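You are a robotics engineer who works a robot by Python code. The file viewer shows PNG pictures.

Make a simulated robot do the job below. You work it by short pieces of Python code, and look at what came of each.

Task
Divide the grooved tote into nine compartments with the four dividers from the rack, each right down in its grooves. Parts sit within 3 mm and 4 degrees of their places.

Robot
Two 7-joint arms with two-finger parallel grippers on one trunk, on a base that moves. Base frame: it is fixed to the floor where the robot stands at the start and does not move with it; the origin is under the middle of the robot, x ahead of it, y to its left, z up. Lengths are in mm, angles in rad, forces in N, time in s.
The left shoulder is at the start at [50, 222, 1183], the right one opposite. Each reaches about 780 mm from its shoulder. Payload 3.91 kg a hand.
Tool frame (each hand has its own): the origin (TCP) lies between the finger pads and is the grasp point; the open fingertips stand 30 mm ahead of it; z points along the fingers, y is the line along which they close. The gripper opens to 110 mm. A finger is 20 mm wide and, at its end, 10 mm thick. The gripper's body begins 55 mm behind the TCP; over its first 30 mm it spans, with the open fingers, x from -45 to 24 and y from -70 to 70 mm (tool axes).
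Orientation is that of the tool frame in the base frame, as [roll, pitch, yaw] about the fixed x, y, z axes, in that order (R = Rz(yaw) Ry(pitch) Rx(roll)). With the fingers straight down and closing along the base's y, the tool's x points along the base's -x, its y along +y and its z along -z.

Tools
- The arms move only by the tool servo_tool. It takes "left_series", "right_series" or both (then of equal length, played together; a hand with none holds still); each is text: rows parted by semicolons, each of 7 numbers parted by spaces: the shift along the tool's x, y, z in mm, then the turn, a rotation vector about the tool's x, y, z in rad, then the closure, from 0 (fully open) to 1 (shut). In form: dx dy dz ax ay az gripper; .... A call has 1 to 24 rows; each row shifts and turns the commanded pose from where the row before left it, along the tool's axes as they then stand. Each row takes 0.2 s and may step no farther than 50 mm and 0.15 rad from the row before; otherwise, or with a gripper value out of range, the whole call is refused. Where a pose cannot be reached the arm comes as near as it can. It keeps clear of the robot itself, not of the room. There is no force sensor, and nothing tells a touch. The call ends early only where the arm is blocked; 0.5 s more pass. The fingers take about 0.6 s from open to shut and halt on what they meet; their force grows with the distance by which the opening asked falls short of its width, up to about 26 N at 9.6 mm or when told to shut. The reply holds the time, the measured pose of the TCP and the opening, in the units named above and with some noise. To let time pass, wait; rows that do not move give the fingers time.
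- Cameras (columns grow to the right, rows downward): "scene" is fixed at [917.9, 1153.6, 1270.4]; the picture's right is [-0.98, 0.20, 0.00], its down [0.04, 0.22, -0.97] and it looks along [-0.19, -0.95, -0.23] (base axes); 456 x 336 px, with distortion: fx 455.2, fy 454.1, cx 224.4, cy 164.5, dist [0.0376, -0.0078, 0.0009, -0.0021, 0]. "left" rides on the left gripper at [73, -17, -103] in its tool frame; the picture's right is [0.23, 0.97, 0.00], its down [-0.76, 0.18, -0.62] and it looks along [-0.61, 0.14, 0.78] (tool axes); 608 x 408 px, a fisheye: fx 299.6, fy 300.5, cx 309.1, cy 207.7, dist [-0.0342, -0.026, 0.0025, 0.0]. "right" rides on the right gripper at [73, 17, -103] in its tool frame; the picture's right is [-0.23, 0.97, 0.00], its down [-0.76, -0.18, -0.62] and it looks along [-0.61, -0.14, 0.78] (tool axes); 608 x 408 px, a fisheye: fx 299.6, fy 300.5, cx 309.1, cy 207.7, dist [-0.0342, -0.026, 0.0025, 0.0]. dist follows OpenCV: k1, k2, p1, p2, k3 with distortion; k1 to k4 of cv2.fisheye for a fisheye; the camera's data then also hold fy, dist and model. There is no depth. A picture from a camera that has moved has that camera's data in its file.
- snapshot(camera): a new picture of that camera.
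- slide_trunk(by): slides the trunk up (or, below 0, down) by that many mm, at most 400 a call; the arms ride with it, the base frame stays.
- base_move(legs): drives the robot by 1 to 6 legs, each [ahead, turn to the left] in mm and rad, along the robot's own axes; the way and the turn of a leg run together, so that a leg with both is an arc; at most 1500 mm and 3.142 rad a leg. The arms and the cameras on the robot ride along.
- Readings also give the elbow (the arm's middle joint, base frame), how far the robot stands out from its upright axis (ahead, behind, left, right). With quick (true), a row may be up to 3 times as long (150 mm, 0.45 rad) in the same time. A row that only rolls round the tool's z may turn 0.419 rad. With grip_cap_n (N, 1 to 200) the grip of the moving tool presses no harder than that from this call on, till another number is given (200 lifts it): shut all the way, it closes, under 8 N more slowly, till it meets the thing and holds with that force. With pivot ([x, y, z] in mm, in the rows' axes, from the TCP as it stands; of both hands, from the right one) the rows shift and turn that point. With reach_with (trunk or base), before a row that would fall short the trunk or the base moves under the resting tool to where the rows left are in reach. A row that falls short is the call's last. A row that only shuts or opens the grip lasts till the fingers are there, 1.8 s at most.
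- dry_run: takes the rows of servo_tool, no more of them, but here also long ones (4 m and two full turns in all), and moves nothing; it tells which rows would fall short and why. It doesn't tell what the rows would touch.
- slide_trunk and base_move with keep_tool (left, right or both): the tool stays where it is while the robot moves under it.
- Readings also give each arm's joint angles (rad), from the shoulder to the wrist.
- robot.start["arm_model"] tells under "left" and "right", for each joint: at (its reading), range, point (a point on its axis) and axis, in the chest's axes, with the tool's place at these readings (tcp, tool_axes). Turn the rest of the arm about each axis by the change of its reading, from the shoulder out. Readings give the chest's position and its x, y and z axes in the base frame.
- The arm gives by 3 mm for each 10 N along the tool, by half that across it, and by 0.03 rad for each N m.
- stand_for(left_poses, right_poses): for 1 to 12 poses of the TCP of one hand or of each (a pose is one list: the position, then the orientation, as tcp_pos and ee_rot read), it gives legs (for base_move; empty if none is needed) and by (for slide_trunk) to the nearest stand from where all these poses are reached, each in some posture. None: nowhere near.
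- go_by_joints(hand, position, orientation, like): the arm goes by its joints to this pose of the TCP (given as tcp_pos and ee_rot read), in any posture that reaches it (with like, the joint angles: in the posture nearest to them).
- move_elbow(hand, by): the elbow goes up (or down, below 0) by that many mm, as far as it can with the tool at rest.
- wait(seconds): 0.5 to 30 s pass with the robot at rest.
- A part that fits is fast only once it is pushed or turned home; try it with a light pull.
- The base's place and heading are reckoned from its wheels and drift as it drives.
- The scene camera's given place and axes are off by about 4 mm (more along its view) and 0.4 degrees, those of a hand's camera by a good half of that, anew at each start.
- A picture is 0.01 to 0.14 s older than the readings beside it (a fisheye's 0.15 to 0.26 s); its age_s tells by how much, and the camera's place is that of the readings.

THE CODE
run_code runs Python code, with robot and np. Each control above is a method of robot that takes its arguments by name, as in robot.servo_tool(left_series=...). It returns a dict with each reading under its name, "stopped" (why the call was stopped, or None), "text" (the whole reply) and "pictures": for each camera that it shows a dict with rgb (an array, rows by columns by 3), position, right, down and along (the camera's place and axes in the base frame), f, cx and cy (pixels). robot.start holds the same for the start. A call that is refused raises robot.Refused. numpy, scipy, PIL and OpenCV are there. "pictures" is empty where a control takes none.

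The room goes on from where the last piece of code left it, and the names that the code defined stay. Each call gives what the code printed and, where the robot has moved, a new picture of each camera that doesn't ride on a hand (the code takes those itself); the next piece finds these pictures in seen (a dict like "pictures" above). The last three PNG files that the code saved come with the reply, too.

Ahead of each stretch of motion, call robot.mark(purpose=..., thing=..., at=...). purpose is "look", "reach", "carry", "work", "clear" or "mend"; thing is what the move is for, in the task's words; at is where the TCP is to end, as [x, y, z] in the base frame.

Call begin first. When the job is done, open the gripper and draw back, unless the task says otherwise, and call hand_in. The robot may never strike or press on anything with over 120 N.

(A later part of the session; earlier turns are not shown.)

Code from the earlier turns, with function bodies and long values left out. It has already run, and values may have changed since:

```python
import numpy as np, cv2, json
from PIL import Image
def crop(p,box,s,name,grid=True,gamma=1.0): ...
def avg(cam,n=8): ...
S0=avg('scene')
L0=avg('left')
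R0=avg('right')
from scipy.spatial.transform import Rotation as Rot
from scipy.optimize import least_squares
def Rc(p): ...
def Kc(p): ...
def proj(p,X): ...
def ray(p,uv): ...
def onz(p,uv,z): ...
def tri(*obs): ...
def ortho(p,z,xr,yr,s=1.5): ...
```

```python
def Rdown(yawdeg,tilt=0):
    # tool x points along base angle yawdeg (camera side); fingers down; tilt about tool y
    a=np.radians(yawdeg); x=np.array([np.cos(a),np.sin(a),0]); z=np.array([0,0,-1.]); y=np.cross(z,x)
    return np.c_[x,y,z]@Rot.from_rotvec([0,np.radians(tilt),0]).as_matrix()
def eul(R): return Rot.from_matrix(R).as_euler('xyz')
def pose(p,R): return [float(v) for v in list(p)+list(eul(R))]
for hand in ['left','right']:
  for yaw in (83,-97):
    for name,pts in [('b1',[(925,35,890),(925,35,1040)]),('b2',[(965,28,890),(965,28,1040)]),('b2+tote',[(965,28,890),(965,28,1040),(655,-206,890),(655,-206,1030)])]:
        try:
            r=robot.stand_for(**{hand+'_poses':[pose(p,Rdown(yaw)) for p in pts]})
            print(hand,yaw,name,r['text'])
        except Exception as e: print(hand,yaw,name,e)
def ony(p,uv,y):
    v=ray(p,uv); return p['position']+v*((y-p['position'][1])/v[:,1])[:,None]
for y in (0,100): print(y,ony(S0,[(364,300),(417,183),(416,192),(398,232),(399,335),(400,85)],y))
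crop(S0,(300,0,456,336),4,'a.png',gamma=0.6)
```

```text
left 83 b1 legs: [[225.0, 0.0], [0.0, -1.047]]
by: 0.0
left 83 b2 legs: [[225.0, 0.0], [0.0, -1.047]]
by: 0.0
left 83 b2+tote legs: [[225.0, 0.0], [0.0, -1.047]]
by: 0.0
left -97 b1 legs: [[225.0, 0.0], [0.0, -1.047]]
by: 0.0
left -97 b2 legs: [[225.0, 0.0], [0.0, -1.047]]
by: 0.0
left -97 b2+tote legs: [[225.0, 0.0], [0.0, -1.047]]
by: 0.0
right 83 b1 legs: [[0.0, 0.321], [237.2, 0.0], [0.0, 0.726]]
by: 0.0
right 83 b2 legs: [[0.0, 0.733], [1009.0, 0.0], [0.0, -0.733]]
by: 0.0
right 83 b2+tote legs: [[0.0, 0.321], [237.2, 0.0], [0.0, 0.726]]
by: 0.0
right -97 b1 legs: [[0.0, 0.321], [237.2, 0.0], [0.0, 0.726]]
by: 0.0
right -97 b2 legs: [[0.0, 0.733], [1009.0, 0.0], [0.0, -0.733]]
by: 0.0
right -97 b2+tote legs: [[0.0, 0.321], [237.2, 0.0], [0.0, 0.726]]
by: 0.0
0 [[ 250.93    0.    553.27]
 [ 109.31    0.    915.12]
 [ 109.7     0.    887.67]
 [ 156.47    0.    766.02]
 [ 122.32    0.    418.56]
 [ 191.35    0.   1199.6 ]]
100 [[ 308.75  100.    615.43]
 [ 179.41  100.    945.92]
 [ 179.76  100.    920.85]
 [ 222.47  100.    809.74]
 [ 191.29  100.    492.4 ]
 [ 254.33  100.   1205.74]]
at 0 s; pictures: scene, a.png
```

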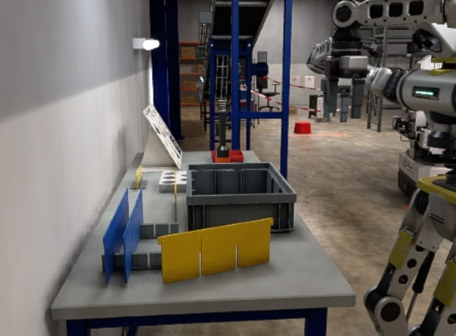

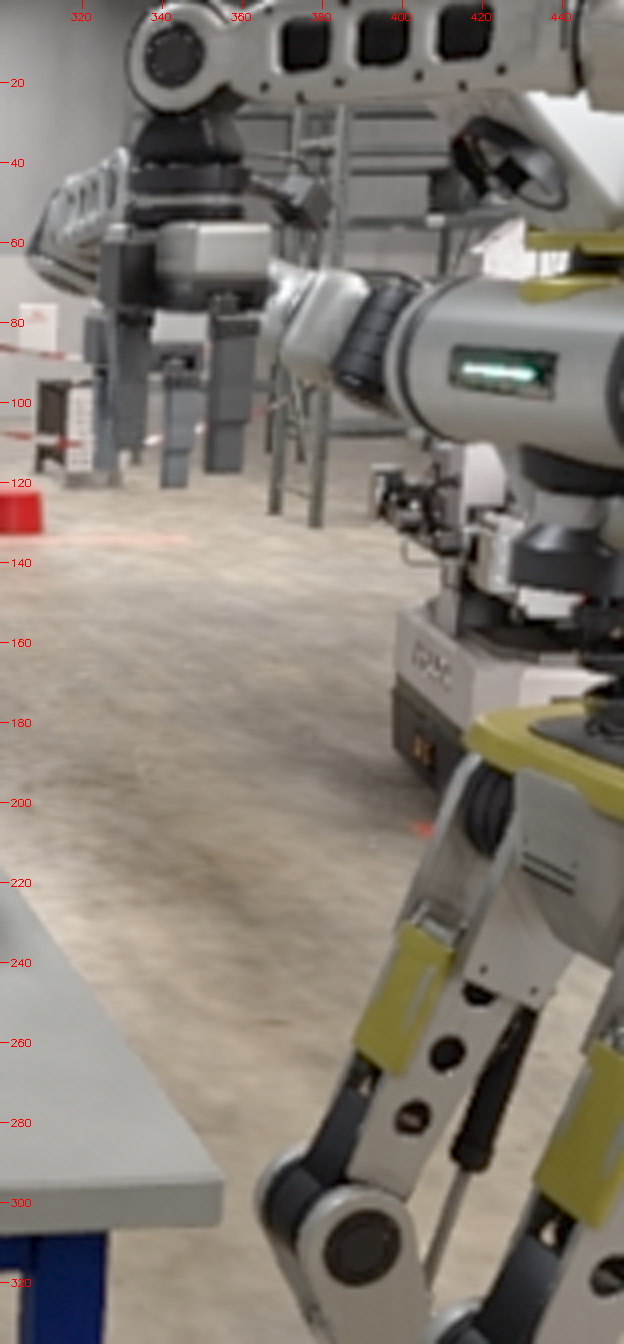

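```python
print('wall/floor',onz(L0,[(363,184),(400,195),(470,218),(499,228)],0))
print('wall/floor R',onz(R0,[(560,166),(590,165)],0))
for y in (300,100,-100,-300,-600): print('lamp',y,ony(S0,[(133.5,38.5),(133.5,49),(159,44)],y))
AM=robot.start['arm_model']
def fk(hand,q):
    m=AM[hand]; R=np.eye(3); t=np.zeros(3); pts=[]
    for i in range(7):
        a=np.array(m['axis'][i]);a=a/np.linalg.norm(a);p=np.array(m['point'][i])
        pts.append(R@p+t)
        Ri=Rot.from_rotvec(a*(q[i]-m['at'][i])).as_matrix()
        t=R@(p-Ri@p)+t; R=R@Ri
    return R@np.array(m['tcp'])+t, R@np.array(m['tool_axes']).T, np.array(pts)
def Rz(a): return Rot.from_rotvec([0,0,a]).as_matrix()
def ik(hand,p,R,stand,q0,zc=1183):
    Rb=Rz(stand[2]); pl=Rb.T@(np.array(p)-[stand[0],stand[1],zc]); Rl=Rb.T@R
    rg=np.array(AM[hand]['range'])
    def f(q):
        a,b,_=fk(hand,q); return np.r_[a-pl,300*Rot.from_matrix(b@Rl.T).as_rotvec(),0.5*(q-q0),0.3*(q-rg.mean(1))]
    s=least_squares(f,np.clip(q0,rg[:,0]+.03,rg[:,1]-.03),bounds=(rg[:,0]+.02,rg[:,1]-.02))
    e=Rb@fk(hand,s.x)[2][3]+[stand[0],stand[1],zc]
    return s.x,np.linalg.norm(s.fun[:6]),e
seq=[((925,35,1030),83),((925,35,890),83),((660,-206,1030),83),((660,-206,890),83),((965,28,1030),83),((965,28,890),83),((568,-196,1030),83),((568,-196,890),83),((796,-225,890),85),((606,-262,1030),173),((606,-262,890),173),((738,203,1030),194),((738,203,890),194),((620,-140,890),173)]
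for stand in [(225,0,-1.047),(225,50,-1.047)]:
    q=np.array(AM['left']['at']); print(stand)
    for p,y in seq:
        q,e,el=ik('left',p,Rdown(y),stand,q); print(p,y,q,round(e,1),el.round())
print(robot.stand_for(left_poses=[pose(p,Rdown(y)) for p,y in seq[1:13]])['text'])
```

```text
wall/floor [[1144.28  630.9     0.  ]
 [1161.85  857.45    0.  ]
 [1209.46 1406.81    0.  ]
 [1235.07 1720.42    0.  ]]
wall/floor R [[1214.23 1305.44    0.  ]
 [1258.92 1737.56    0.  ]]
lamp 300 [[ 909.1   300.   1305.14]
 [ 909.98  300.   1287.15]
 [ 864.8   300.   1296.19]]
lamp 100 [[ 907.04  100.   1313.28]
 [ 908.12  100.   1291.08]
 [ 852.36  100.   1302.23]]
lamp -100 [[ 904.98 -100.   1321.42]
 [ 906.26 -100.   1295.  ]
 [ 839.92 -100.   1308.27]]
lamp -300 [[ 902.91 -300.   1329.56]
 [ 904.41 -300.   1298.93]
 [ 827.48 -300.   1314.31]]
lamp -600 [[ 899.82 -600.   1341.76]
 [ 901.62 -600.   1304.82]
 [ 808.82 -600.   1323.37]]
(225, 0, -1.047)
(925, 35, 1030) 83 [-0.7   2.55 -0.89  1.29 -2.84 -1.01 -1.82] 8.2 [ 680.   16. 1356.]
(925, 35, 890) 83 [-1.03  2.41 -0.67  1.27 -2.75 -0.74 -1.86] 0.0 [ 718.    7. 1279.]
(660, -206, 1030) 83 [-0.47  2.55 -0.27  2.23 -2.84 -0.13 -1.51] 150.9 [ 655.   43. 1391.]
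(660, -206, 890) 83 [-0.99  2.46  0.37  1.94 -1.32  0.7  -2.93] 0.0 [ 704.  -20. 1297.]
(965, 28, 1030) 83 [-0.92  2.55 -0.96  1.06 -2.63 -1.16 -1.87] 0.0 [ 696.  -11. 1318.]
(965, 28, 890) 83 [-1.13  2.33 -0.56  1.02 -2.84 -0.87 -1.77] 3.7 [ 728.   18. 1252.]
(568, -196, 1030) 83 [-0.57  2.5   0.53  2.23 -1.05  0.95 -2.79] 0.0 [ 662.   25. 1380.]
(568, -196, 890) 83 [-1.04  2.55  0.51  2.17 -1.57  0.73 -2.45] 0.0 [ 693.  -49. 1294.]
(796, -225, 890) 85 [-1.13  2.27  0.55  1.69 -1.49  0.87 -2.98] 60.1 [ 728.   17. 1252.]
(606, -262, 1030) 173 [-0.76  2.55  0.64  1.91 -1.02  1.05 -1.37] 0.0 [ 672.  -15. 1355.]
(606, -262, 890) 173 [-1.13  2.55  0.62  1.88 -1.37  0.82 -1.18] 7.6 [ 697.  -58. 1276.]
(738, 203, 1030) 194 [ 1.16  2.55 -1.4   2.1  -1.31  1.34 -2.3 ] 0.0 [ 494.  345. 1280.]
(738, 203, 890) 194 [ 0.86  2.28 -1.78  2.04 -1.43  0.71 -2.21] 0.0 [ 579.  308. 1297.]
(620, -140, 890) 173 [ 1.09  1.26 -1.44  2.24 -1.89  1.4  -1.22] 0.0 [ 732.  121. 1134.]
(225, 50, -1.047)
(925, 35, 1030) 83 [ 2.47  1.44 -2.55  1.9  -1.77  1.54 -2.98] 191.9 [ 719.  227. 1212.]
(925, 35, 890) 83 [ 1.92  1.39 -2.55  1.73 -2.04  0.96 -2.98] 156.9 [ 727.  207. 1189.]
(660, -206, 1030) 83 [ 1.91  0.93 -1.89  1.82 -1.39  1.48 -2.94] 0.0 [ 732.   73. 1241.]
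(660, -206, 890) 83 [ 1.52  0.91 -1.84  1.76 -1.67  1.27 -2.92] 0.0 [ 734.   59. 1167.]
(965, 28, 1030) 83 [ 2.38  1.38 -2.55  1.79 -1.82  1.42 -2.98] 210.3 [ 723.  213. 1220.]
(965, 28, 890) 83 [ 1.88  1.35 -2.55  1.62 -2.05  0.87 -2.98] 172.6 [ 731.  193. 1190.]
(568, -196, 1030) 83 [ 1.95  0.83 -1.88  2.04 -1.36  1.43 -2.63] 0.0 [ 722.   45. 1256.]
(568, -196, 890) 83 [ 1.55  0.8  -1.91  1.99 -1.73  1.25 -2.57] 0.0 [ 726.   27. 1173.]
(796, -225, 890) 85 [ 1.75  0.86 -2.21  1.52 -1.57  1.06 -2.98] 64.6 [ 731.   47. 1208.]
(606, -262, 1030) 173 [ 1.91  0.69 -1.91  1.71 -1.32  1.42 -1.26] 0.0 [ 708.    5. 1258.]
(606, -262, 890) 173 [ 1.56  0.67 -1.9   1.65 -1.61  1.24 -1.22] 0.0 [ 712.  -11. 1175.]
(738, 203, 1030) 194 [ 1.3   2.41 -1.36  2.17 -1.39  1.48 -2.09] 0.0 [ 526.  398. 1243.]
(738, 203, 890) 194 [ 0.89  2.21 -1.69  2.11 -1.55  0.79 -1.98] 0.0 [ 597.  353. 1282.]
(620, -140, 890) 173 [ 1.18  1.09 -1.48  2.09 -1.86  1.43 -1.21] 0.0 [ 735.  121. 1125.]
legs: [[225.0, 0.0], [0.0, -1.047]]
by: 0.0
at 0 s; pictures: scene
```

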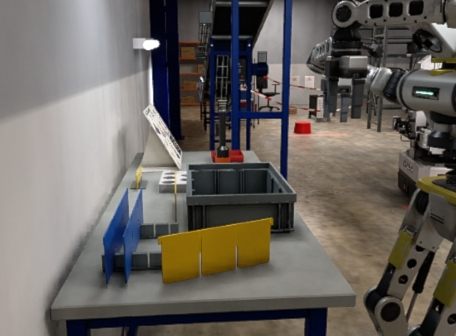

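```python
seq=[((700,-100,1180),200),((925,35,1030),263),((925,35,890),263),((660,-206,1030),263),((660,-206,890),263),((965,28,1030),263),((965,28,890),263),((568,-196,1030),263),((568,-196,890),263),((796,-225,890),265),((606,-262,1030),173),((606,-262,890),173),((738,203,1030),194),((738,203,890),194),((620,-140,890),173)]
for stand in [(225,0,-1.047),(215,0,-1.15)]:
    q=np.array(AM['left']['at']); print(stand)
    for p,y in seq:
        q,e,el=ik('left',p,Rdown(y),stand,q); print(p,y,q,round(e,1),el.round())
print(robot.stand_for(left_poses=[pose(p,Rdown(y)) for p,y in seq[2:14]])['text'])
```

```text
(225, 0, -1.047)
(700, -100, 1180) 200 [ 2.48  1.34 -1.92  1.96 -1.17  1.99 -1.08] 0.0 [ 719.  160. 1246.]
(925, 35, 1030) 263 [ 1.78  1.63 -1.64  1.33 -1.62  1.71 -0.94] 0.0 [ 702.  215. 1182.]
(925, 35, 890) 263 [ 1.19  1.57 -1.56  1.27 -1.46  1.22 -0.96] 0.0 [ 709.  201. 1176.]
(660, -206, 1030) 263 [ 1.48  1.11 -1.33  1.99 -1.55  1.73  0.23] 0.0 [ 741.   67. 1174.]
(660, -206, 890) 263 [ 1.13  1.08 -1.38  1.94 -1.84  1.45  0.21] 0.0 [ 734.   70. 1119.]
(965, 28, 1030) 263 [ 1.21  1.48 -1.01  1.06 -1.7   1.73 -1.08] 0.0 [ 721.  176. 1177.]
(965, 28, 890) 263 [ 0.83  1.42 -1.05  0.99 -1.54  1.33 -1.1 ] 0.0 [ 721.  167. 1148.]
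(568, -196, 1030) 263 [ 1.29  0.95 -1.11  2.23 -1.56  1.85  0.59] 0.0 [ 735.   26. 1140.]
(568, -196, 890) 263 [ 0.99  0.96 -1.29  2.17 -1.95  1.58  0.51] 0.0 [ 724.   47. 1086.]
(796, -225, 890) 265 [ 1.09  1.02 -1.2   1.42 -1.81  1.48 -0.25] 0.0 [ 731.   55. 1110.]
(606, -262, 1030) 173 [ 1.38  0.84 -1.21  1.91 -1.62  1.82 -1.17] 0.0 [ 729.  -10. 1150.]
(606, -262, 890) 173 [ 1.16  0.84 -1.39  1.86 -1.87  1.52 -1.21] 0.0 [ 721.    2. 1101.]
(738, 203, 1030) 194 [ 1.27  2.53 -1.41  2.1  -1.36  1.43 -2.28] 0.0 [ 494.  353. 1255.]
(738, 203, 890) 194 [ 0.95  2.3  -1.8   2.04 -1.47  0.77 -2.2 ] 0.0 [ 571.  316. 1286.]
(620, -140, 890) 173 [ 1.11  1.26 -1.47  2.24 -1.89  1.4  -1.22] 0.0 [ 732.  120. 1136.]
(215, 0, -1.15)
(700, -100, 1180) 200 [ 2.95  1.41 -2.4   1.97 -1.18  1.99 -1.09] 21.4 [ 715.  140. 1241.]
(925, 35, 1030) 263 [ 2.05  1.77 -1.79  1.31 -1.73  1.79 -1.01] 0.0 [ 694.  197. 1160.]
(925, 35, 890) 263 [ 1.37  1.71 -1.78  1.25 -1.41  1.19 -1.03] 0.0 [ 701.  186. 1183.]
(660, -206, 1030) 263 [ 1.51  1.3  -1.37  2.06 -1.52  1.7   0.21] 0.0 [ 735.   70. 1181.]
(660, -206, 890) 263 [ 1.09  1.26 -1.38  2.   -1.81  1.39  0.2 ] 0.0 [ 732.   68. 1136.]
(965, 28, 1030) 263 [ 1.03  1.64 -0.95  1.04 -1.58  1.66 -1.13] 0.0 [ 712.  164. 1195.]
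(965, 28, 890) 263 [ 0.64  1.55 -1.04  0.97 -1.34  1.23 -1.17] 0.0 [ 718.  147. 1171.]
(568, -196, 1030) 263 [ 1.19  1.13 -0.99  2.3  -1.54  1.85  0.59] 0.0 [ 733.   27. 1140.]
(568, -196, 890) 263 [ 0.85  1.13 -1.17  2.24 -1.96  1.55  0.51] 0.0 [ 723.   47. 1094.]
(796, -225, 890) 265 [ 0.94  1.18 -1.06  1.48 -1.79  1.47 -0.26] 0.0 [ 728.   54. 1114.]
(606, -262, 1030) 173 [ 1.27  1.   -1.07  1.99 -1.62  1.86 -1.17] 0.0 [ 728.  -13. 1139.]
(606, -262, 890) 173 [ 1.02  1.   -1.25  1.94 -1.89  1.54 -1.22] 0.0 [ 720.    3. 1096.]
(738, 203, 1030) 194 [ 1.89  2.55 -1.43  2.01 -1.68  1.99 -2.32] 10.4 [ 514.  325. 1112.]
(738, 203, 890) 194 [ 1.49  2.55 -1.94  1.98 -1.68  1.17 -2.3 ] 0.0 [ 509.  335. 1196.]
(620, -140, 890) 173 [ 1.2   1.44 -1.61  2.29 -1.88  1.3  -1.23] 0.0 [ 727.  115. 1161.]
legs: [[225.0, 0.0], [0.0, -1.047]]
by: 0.0
at 0 s; pictures: scene
```

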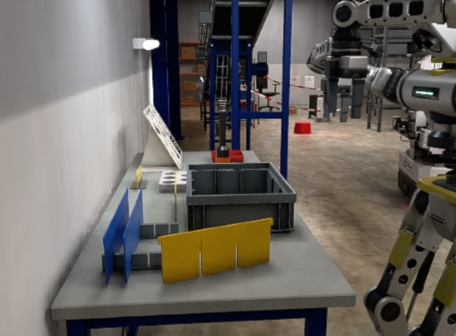

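```python
robot.mark(purpose="reach",thing="first blue divider in the rack",at=[925,35,890])
r=robot.base_move(legs=[[225,0]]); print(r['text'])
L1=avg('left');R1=avg('right');S1=avg('scene')
crop(L1,(0,0,608,300),2.3,'a.png',gamma=0.8)
crop(R1,(120,20,520,290),3.4,'b.png',gamma=0.8)
```

```text
time_s: 2.0
left_tcp_pos: [670.6, 176.1, 1178.6]
left_ee_rot: [-3.14, 0.0, 3.136]
left_opening: 109.9
left_joint angles: [2.389, 0.609, -2.108, 1.611, -0.929, 1.555, -2.328]
left_elbow: [462.7, 376.6, 1363.6]
right_tcp_pos: [530.2, -158.6, 1123.9]
right_ee_rot: [3.141, 0.0, 3.137]
right_opening: 109.9
right_joint angles: [2.011, 0.862, -1.531, 2.236, -1.112, 1.682, -1.737]
right_elbow: [464.4, -437.7, 1270.8]
trunk travel left (down, up): [-425.0, 57.0]
robot x, y, heading: [225.4, 3.9, -0.013]
stands out: [489.0, 293.0, 452.0, 495.0]
chest position: [228.0, -0.5, 1183.1]
chest axes: [[1.0, -0.0061, -0.0004], [0.0061, 1.0, 0.0], [0.0004, 0.0, 1.0]]
at 2 s; pictures: scene, a.png, b.png
```

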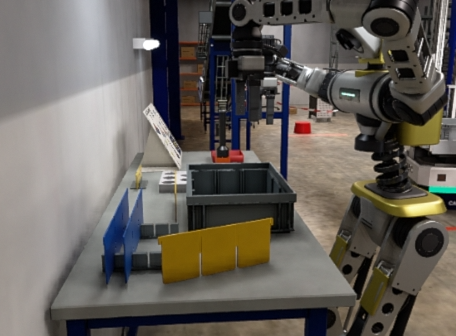

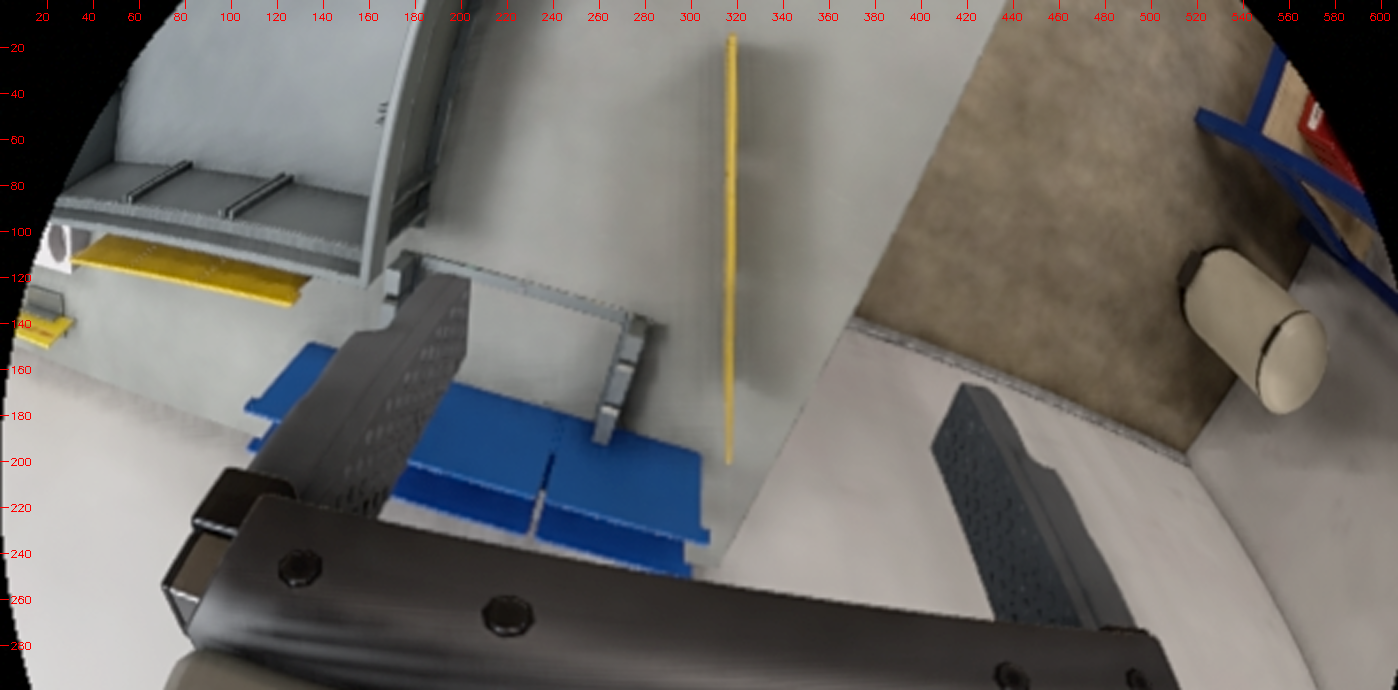

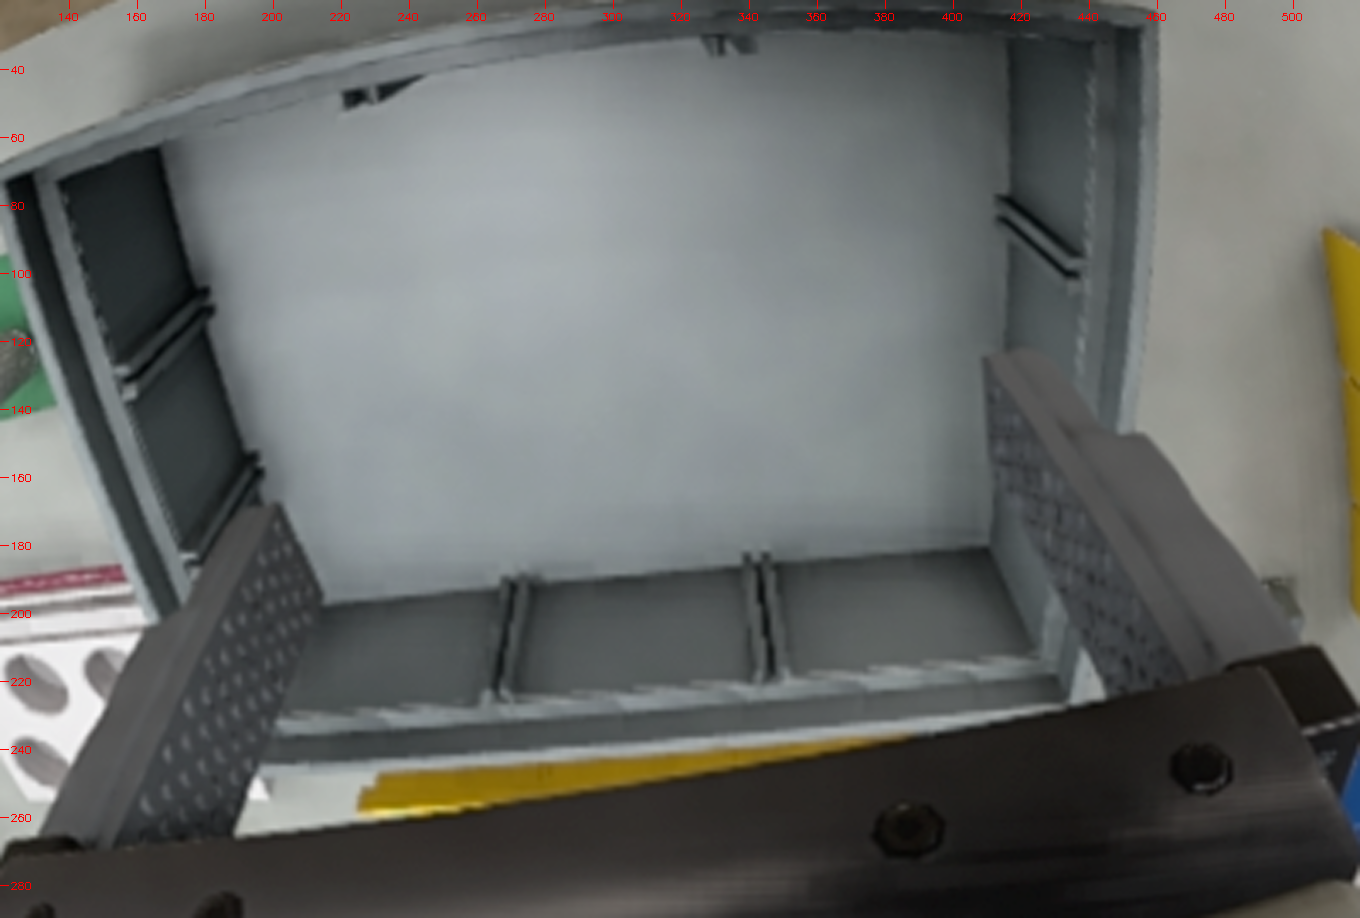

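```python
a=crop(S1,(320,160,456,336),5,'a.png',gamma=0.7)
b=crop(S0,(320,160,456,336),5,'b.png',gamma=0.7)
Image.fromarray(np.hstack([b,a])).save('a.png')
import os; os.remove('b.png')
```

```text
at 2 s; pictures: a.png
```

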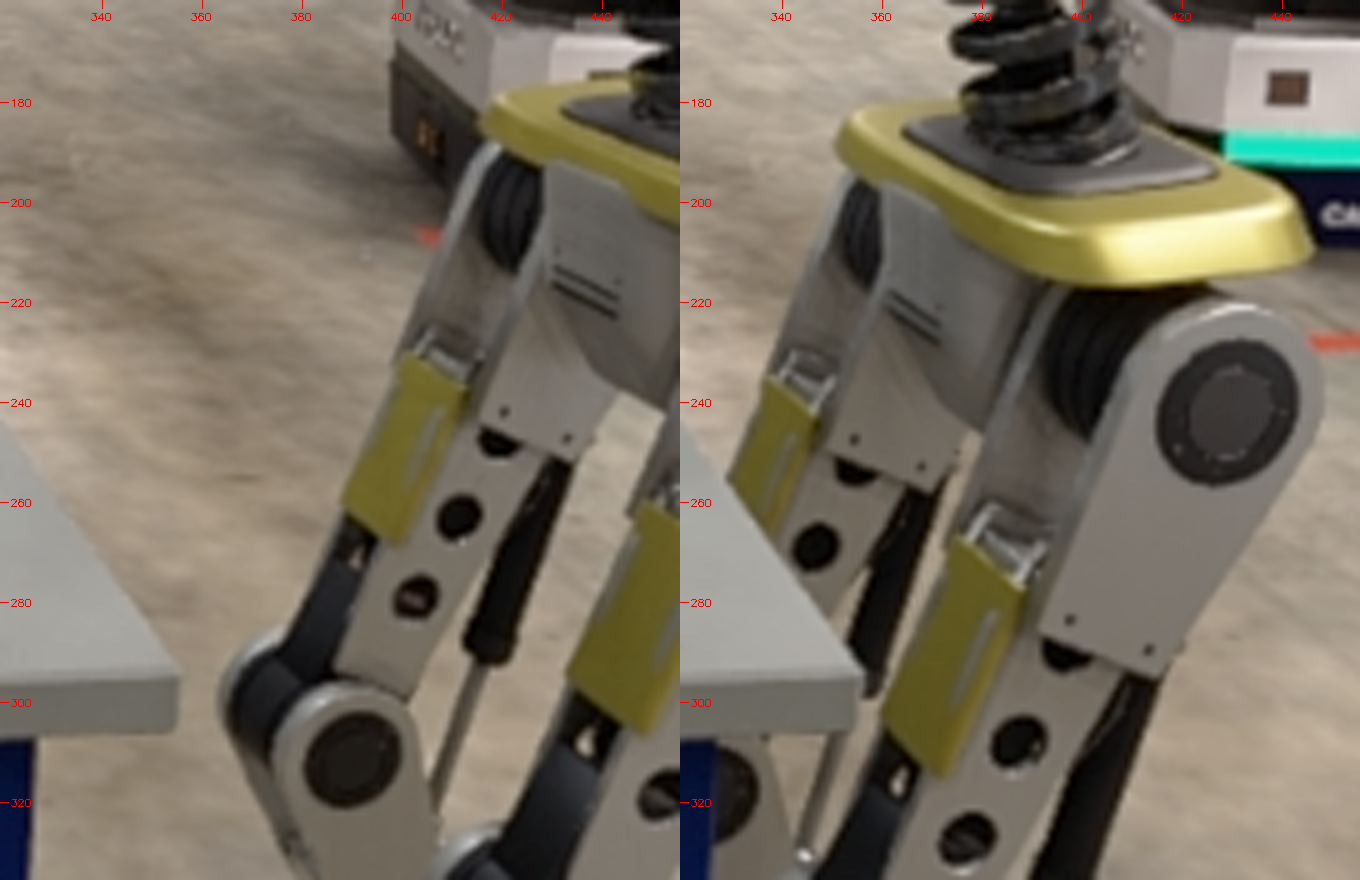

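```python
S1r=dict(S1); S1r['position']=S1['position']-np.array([228.5,-0.7,0])
pts=[]
for a,b in [((448,260),(375,267)),((448.5,306),(372,314.5)),((433,294),(360,303)),((451,319),(387,308)),((400.5,230),(337,234)),((413,237),(347,243)),((420.5,241.7),(354.5,247.2))]:
    X,e=tri((S0,a),(S1r,b)); print(X,e)
print(ony(S1r,[(428.5,242),(407,215),(403,240),(392,290)],160))
n=np.array([0.9925,-0.122])
for P_ in [(100,165),(70,165),(60,160),(115,165)]:
    print(P_,[round(float(430.7-n@(np.array([228,0])+Rz(h)[:2,:2]@P_)),0) for h in (-0.5,-0.8,-1.047)])
```

```text
[ 41.3  78.6 701.3] [array([0.1, 0.3]), array([-0.1, -0.3])]
[ 83.9 152.3 602.6] [array([0. , 0.1]), array([-0. , -0.1])]
[ 85.9  89.3 602.7] [array([0.2, 0.7]), array([-0.2, -0.7])]
[-70.2 -18.8 473.1] [array([ 0.2, -8.9]), array([-0.6,  9.1])]
[  46.8 -153.5  706.8] [array([-0. , -0.4]), array([0. , 0.4])]
[ 46.7 -82.5 707.3] [array([0.1, 0.4]), array([-0.1, -0.4])]
[ 24.9 -73.7 694.1] [array([0. , 0.1]), array([-0. , -0.1])]
[[-57.46 160.   801.12]
 [ 12.   160.   880.32]
 [ 16.85 160.   812.46]
 [ 35.96 160.   672.95]]
(100, 165) [51.0, 23.0, 12.0]
(70, 165) [78.0, 46.0, 31.0]
(60, 160) [90.0, 57.0, 41.0]
(115, 165) [37.0, 11.0, 3.0]
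at 2 s; pictures: none, as the robot has not moved
```

```python
r=robot.base_move(legs=[[0,-1.047]]); print(r['text'])
L2=avg('left');R2=avg('right');S2=avg('scene')
crop(L2,(0,0,608,300),2.3,'a.png',gamma=0.8)
crop(R2,(0,0,608,300),2.3,'b.png',gamma=0.8)
```

```text
time_s: 5.2
left_tcp_pos: [606.5, -288.9, 1179.1]
left_ee_rot: [-3.141, -0.001, 2.105]
left_opening: 109.9
left_joint angles: [2.388, 0.609, -2.108, 1.609, -0.93, 1.557, -2.328]
left_elbow: [672.6, -8.6, 1362.1]
right_tcp_pos: [247.8, -341.5, 1124.3]
right_ee_rot: [3.14, 0.001, 2.102]
right_opening: 109.9
right_joint angles: [2.011, 0.86, -1.529, 2.236, -1.112, 1.682, -1.735]
right_elbow: [-21.6, -428.7, 1273.6]
trunk travel left (down, up): [-425.0, 57.0]
robot x, y, heading: [227.5, -4.7, -1.038]
stands out: [489.0, 293.0, 452.0, 494.0]
chest position: [228.0, -0.5, 1183.1]
chest axes: [[0.5082, -0.8613, 0.0], [0.8613, 0.5082, -0.0002], [0.0002, 0.0001, 1.0]]
at 5 s; pictures: scene, a.png, b.png
```

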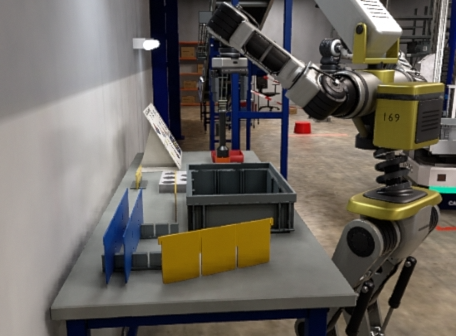

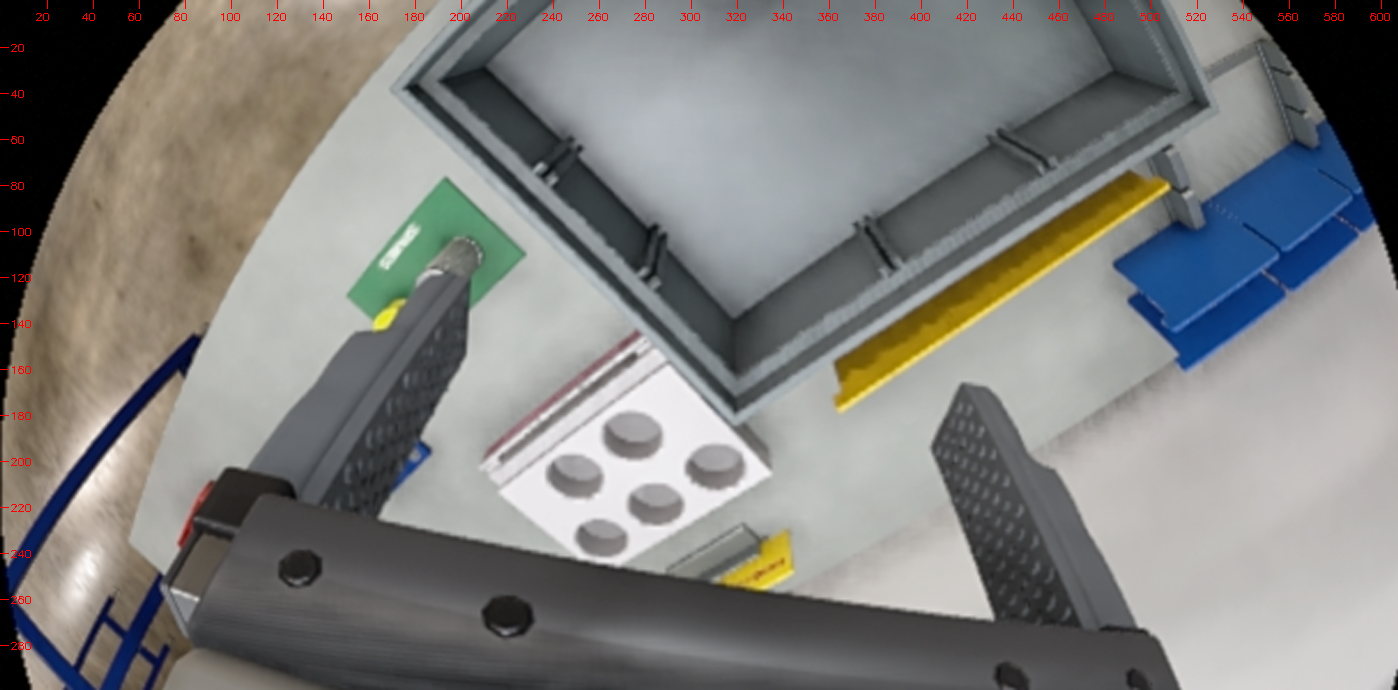

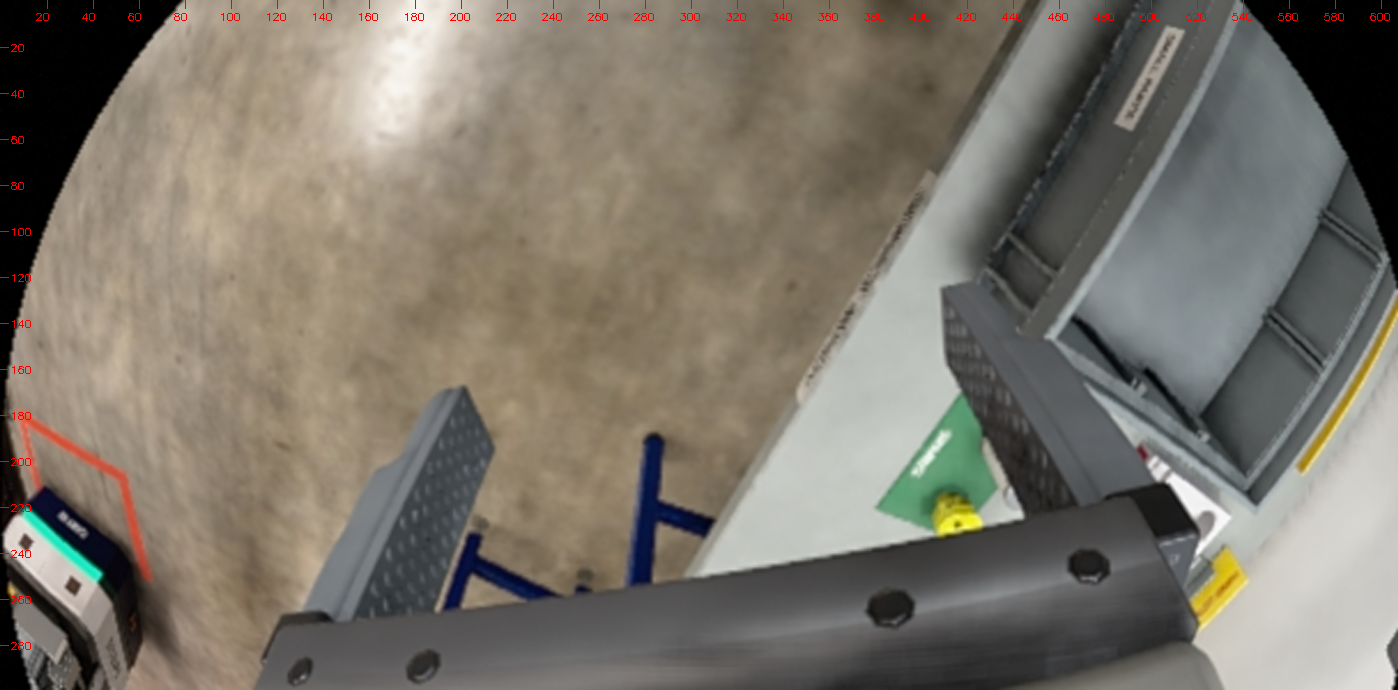

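```python
from scipy.spatial.transform import Slerp
def rp(r,hand='left'):
    return np.array(r[hand+'_tcp_pos'],float), Rot.from_euler('xyz',r[hand+'_ee_rot']).as_matrix()
def meas(n=10,hand='left'):
    ps=[];Rs=[];op=[]
    for i in range(n):
        r=robot.snapshot(camera='scene'); p,R=rp(r,hand); ps.append(p);Rs.append(R);op.append(r[hand+'_opening'])
    return np.mean(ps,0),Rot.from_matrix(Rs).mean().as_matrix(),np.mean(op),np.std(ps,0)
r=robot.snapshot(camera='scene'); print(r['text'])
def rows_to(p0,R0,g0,wps,step=45,astep=0.14):
    # wps: list of (p,R,g[,step]); straight segments, returns rows
    rows=[];p,R,g=np.array(p0,float),R0,g0
    for w in wps:
        p1,R1,g1=np.array(w[0],float),w[1],w[2]; st=w[3] if len(w)>3 else step
        rv=Rot.from_matrix(R.T@R1).as_rotvec()
        n=max(1,int(np.ceil(max(np.linalg.norm(p1-p)/st,np.linalg.norm(rv)/astep))))
        pp,RR=p,R
        for i in range(1,n+1):
            pi=p+(p1-p)*i/n; Ri=R@Rot.from_rotvec(rv*i/n).as_matrix()
            rows.append(np.r_[RR.T@(pi-pp),Rot.from_matrix(RR.T@Ri).as_rotvec(),g+(g1-g)*i/n]); pp,RR=pi,Ri
        p,R,g=p1,R1,g1
    return rows
def txt(rows): return '; '.join(' '.join(['%.3f'%v for v in r[:3]]+['%.5f'%v for v in r[3:6]]+['%.4f'%r[6]]) for r in rows)
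def yawof(R): return np.degrees(np.arctan2(R[1,0],R[0,0]))%360
C={}
def go(wps,hand='left',dry=False,step=45,**kw):
    p,R,g=C[hand]; rows=rows_to(p,R,g,wps,step)
    if dry:
        r=robot.dry_run(**{hand+'_series':txt(rows)}); print(len(rows),r['text']); return r
    r=robot.servo_tool(**{hand+'_series':txt(rows)},**kw)
    C[hand]=(np.array(wps[-1][0],float),wps[-1][1],wps[-1][2])
    pm,Rm=rp(r,hand)
    print(len(rows),'rows; stopped:',r['stopped'],'| tcp',pm,'err',pm-C[hand][0],'roterr mrad',1000*Rot.from_matrix(Rm@C[hand][1].T).as_rotvec(),'open',r[hand+'_opening'],'q',r[hand+'_joint angles'],'chest z',r['chest position'][2])
    return r
try:
    m=meas(); print(m)
except Exception as e: print('ERR',e); m=rp(r) if 'left_tcp_pos' in r else None
```

```text
taken
ERR 'left_tcp_pos'
at 5 s; pictures: none, as the robot has not moved
```

```python
ps=[robot.snapshot(camera='left')['pictures']['left'] for i in range(12)]
for q in ps[:6]: print(q['position'],np.round(q['right']*1000,1),np.round(q['along']*1000,1),q['age_s'])
print(np.std([q['position'] for q in ps],0), np.std(np.array([q['rgb'] for q in ps],float),0).mean())
def mount(p,pos,rot):
    R=Rot.from_euler('xyz',rot).as_matrix(); return R.T@(p['position']-pos), Rc(p)@R
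np.set_printoptions(precision=4)
for p,pos,rot in [(L0,[440.9,180.3,1180.0],[3.142,0,-3.141]),(L1,[670.6,176.1,1178.6],[-3.14,0,3.136]),(L2,[606.5,-288.9,1179.1],[-3.141,-0.001,2.105])]:
    print(*mount(p,np.array(pos),rot))
np.set_printoptions(precision=2)
```

```text
[ 554.9 -235.2 1281.2] [723.9 690.   -0. ] [ 429.8 -451.1 -782.2] 0.192
[ 554.9 -235.2 1281.2] [723.9 690.   -0. ] [ 429.8 -451.1 -782.2] 0.192
[ 554.9 -235.2 1281.2] [723.9 690.   -0. ] [ 429.8 -451.1 -782.2] 0.192
[ 554.9 -235.2 1281.2] [723.9 690.   -0. ] [ 429.8 -451.1 -782.2] 0.192
[ 554.9 -235.2 1281.2] [723.9 690.   -0. ] [ 429.8 -451.1 -782.2] 0.192
[ 554.9 -235.2 1281.2] [723.9 690.   -0. ] [ 429.8 -451.1 -782.2] 0.192
[0. 0. 0.] 4.498117714902723
[  73.7108  -18.1979 -101.9926] [[ 0.2272  0.9739  0.0009]
 [-0.7615  0.1782 -0.6232]
 [-0.607   0.1409  0.7821]]
[  74.7998  -18.2834 -103.471 ] [[ 0.2274  0.9738 -0.0005]
 [-0.7613  0.1774 -0.6236]
 [-0.6072  0.1422  0.7817]]
[  72.5927  -17.1296 -102.0173] [[ 0.2252  0.9743 -0.0003]
 [-0.7614  0.1758 -0.6239]
 [-0.6078  0.1408  0.7815]]
at 5 s; pictures: none, as the robot has not moved
```

```python
MT=np.array([73.0,-17.0,-103.0])
al=np.array([-0.6073,0.1412,0.7818]); ri=np.array([0.2265,0.9740,0]); al/=np.linalg.norm(al); ri-=al*(ri@al); ri/=np.linalg.norm(ri)
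MR=np.array([ri,np.cross(al,ri),al])
def toolfromcam(p):
    R=Rc(p).T@MR; return p['position']-R@MT,R
for p in (L0,L1,L2):
    a,b=toolfromcam(p); print(a,eul(b)*1000)
C['left']=(np.array([606.5,-289.0,1178.8]),Rdown(np.degrees(2.105)),0.0)
G30=1-30/110
wA=[((640,-205,1135),Rdown(172),0.4)]
go(wA+[((800,-100,1085),Rdown(222),G30),((925,35,1000),Rdown(263),G30)],dry=True)
robot.mark(purpose="reach",thing="first blue divider in the rack",at=[925,35,890])
r=go(wA)
L3=avg('left'); RD={'L3':r}
print(toolfromcam(L3)[0],eul(toolfromcam(L3)[1]),r['left_ee_rot'])
crop(L3,(100,0,520,280),3.2,'a.png',gamma=0.8)
```

```text
[ 440.15  179.06 1178.96] [-3140.23    -0.23 -3140.28]
[ 668.78  174.95 1179.08] [-3140.53    -0.    3136.89]
[ 606.59 -289.4  1178.16] [-3141.43    -0.55  2103.72]
20 every row is in reach
7 rows; stopped: None | tcp [ 640.2 -205.2 1134.5] err [ 0.2 -0.2 -0.5] roterr mrad [-0.31  2.06 -0.97] open 65.8 q [2.454, 0.942, -2.178, 1.934, -1.07, 1.55, -1.412] chest z 1182.7
[ 641.09 -205.98 1134.08] [-3.14 -0.    3.  ] [-3.141, -0.002, 3.001]
at 7 s; pictures: scene, a.png
```

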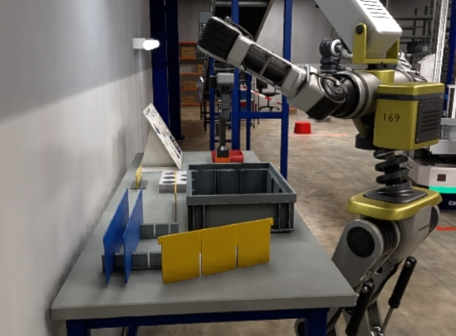

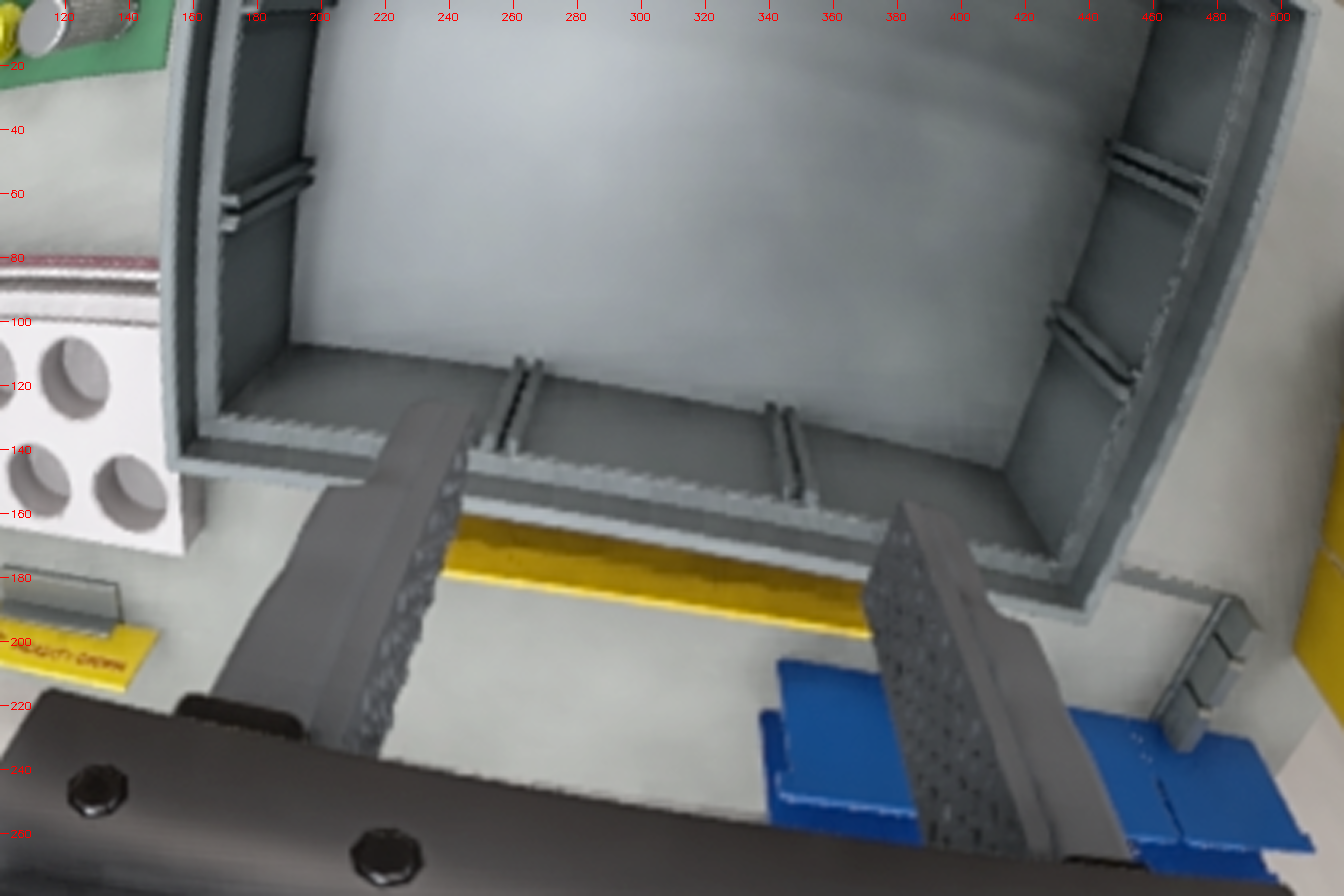

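```python
r=go([((770,-120,1090),Rdown(222),G30)])
L4=avg('left'); RD['L4']=r
print(toolfromcam(L4)[0],eul(toolfromcam(L4)[1])*1000,r['left_ee_rot'])
crop(L4,(100,0,560,280),3,'a.png',gamma=0.8)
```

```text
7 rows; stopped: None | tcp [ 770.3 -121.1 1089.2] err [ 0.3 -1.1 -0.8] roterr mrad [3.26 0.25 3.56] open 30.2 q [2.412, 1.347, -2.208, 1.826, -1.361, 1.714, -0.932] chest z 1181.2
[ 770.8  -121.5  1087.82] [ 3141.01     2.91 -2404.4 ] [3.139, 0.002, -2.405]
at 9 s; pictures: scene, a.png
```

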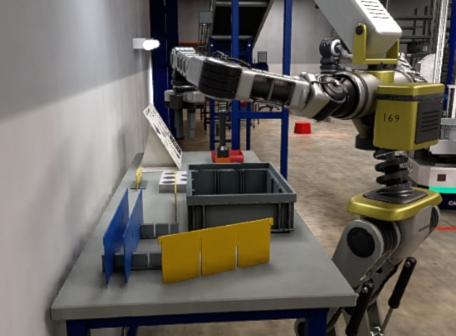

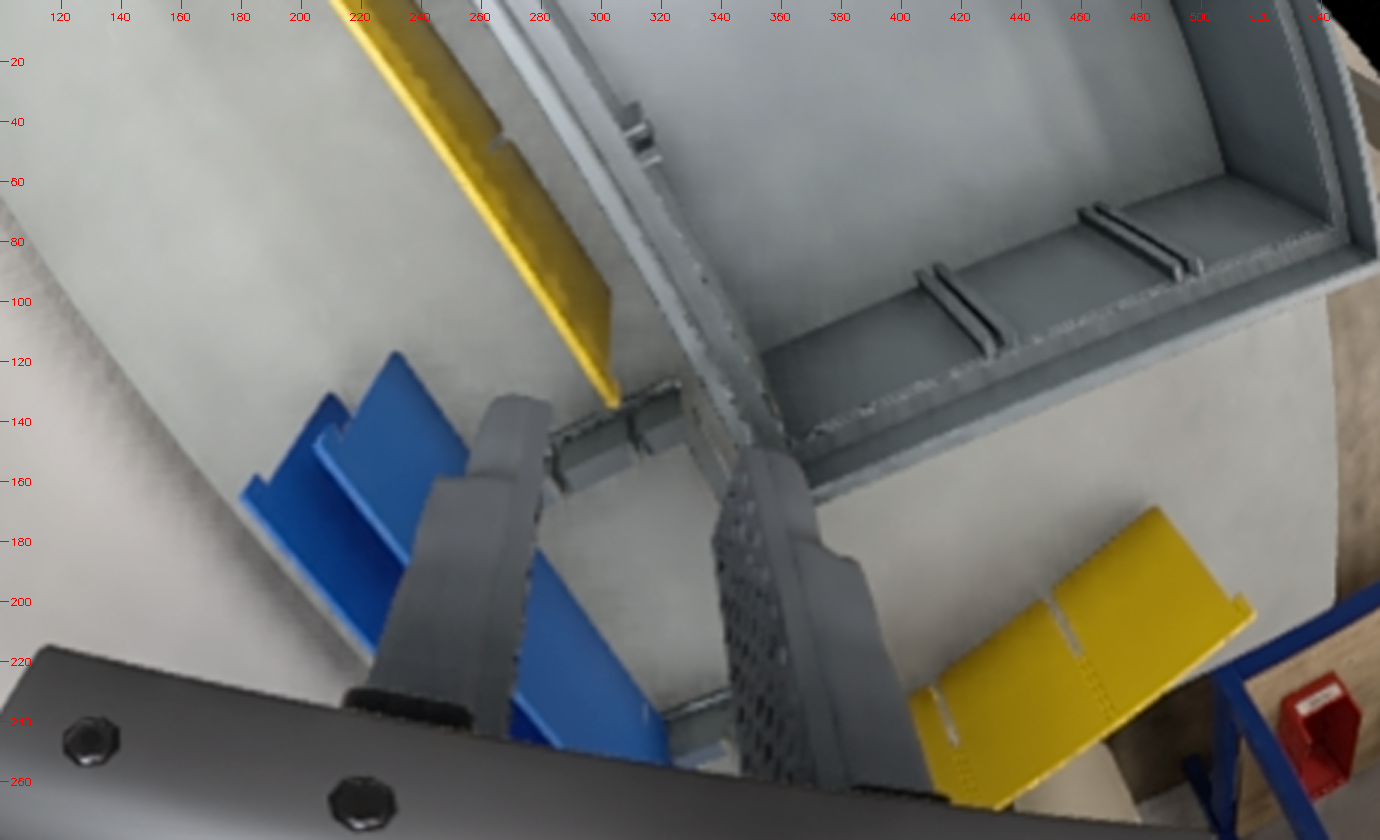

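```python
L4=avg('left',24)
crop(L4,(340,40,560,180),6.3,'a.png',gamma=0.8)
crop(L3,(140,0,370,175),6,'b.png',gamma=0.8)
crop(L3,(320,0,520,200),6,'c.png',gamma=0.8)
```

```text
at 9 s; pictures: a.png, b.png, c.png
```

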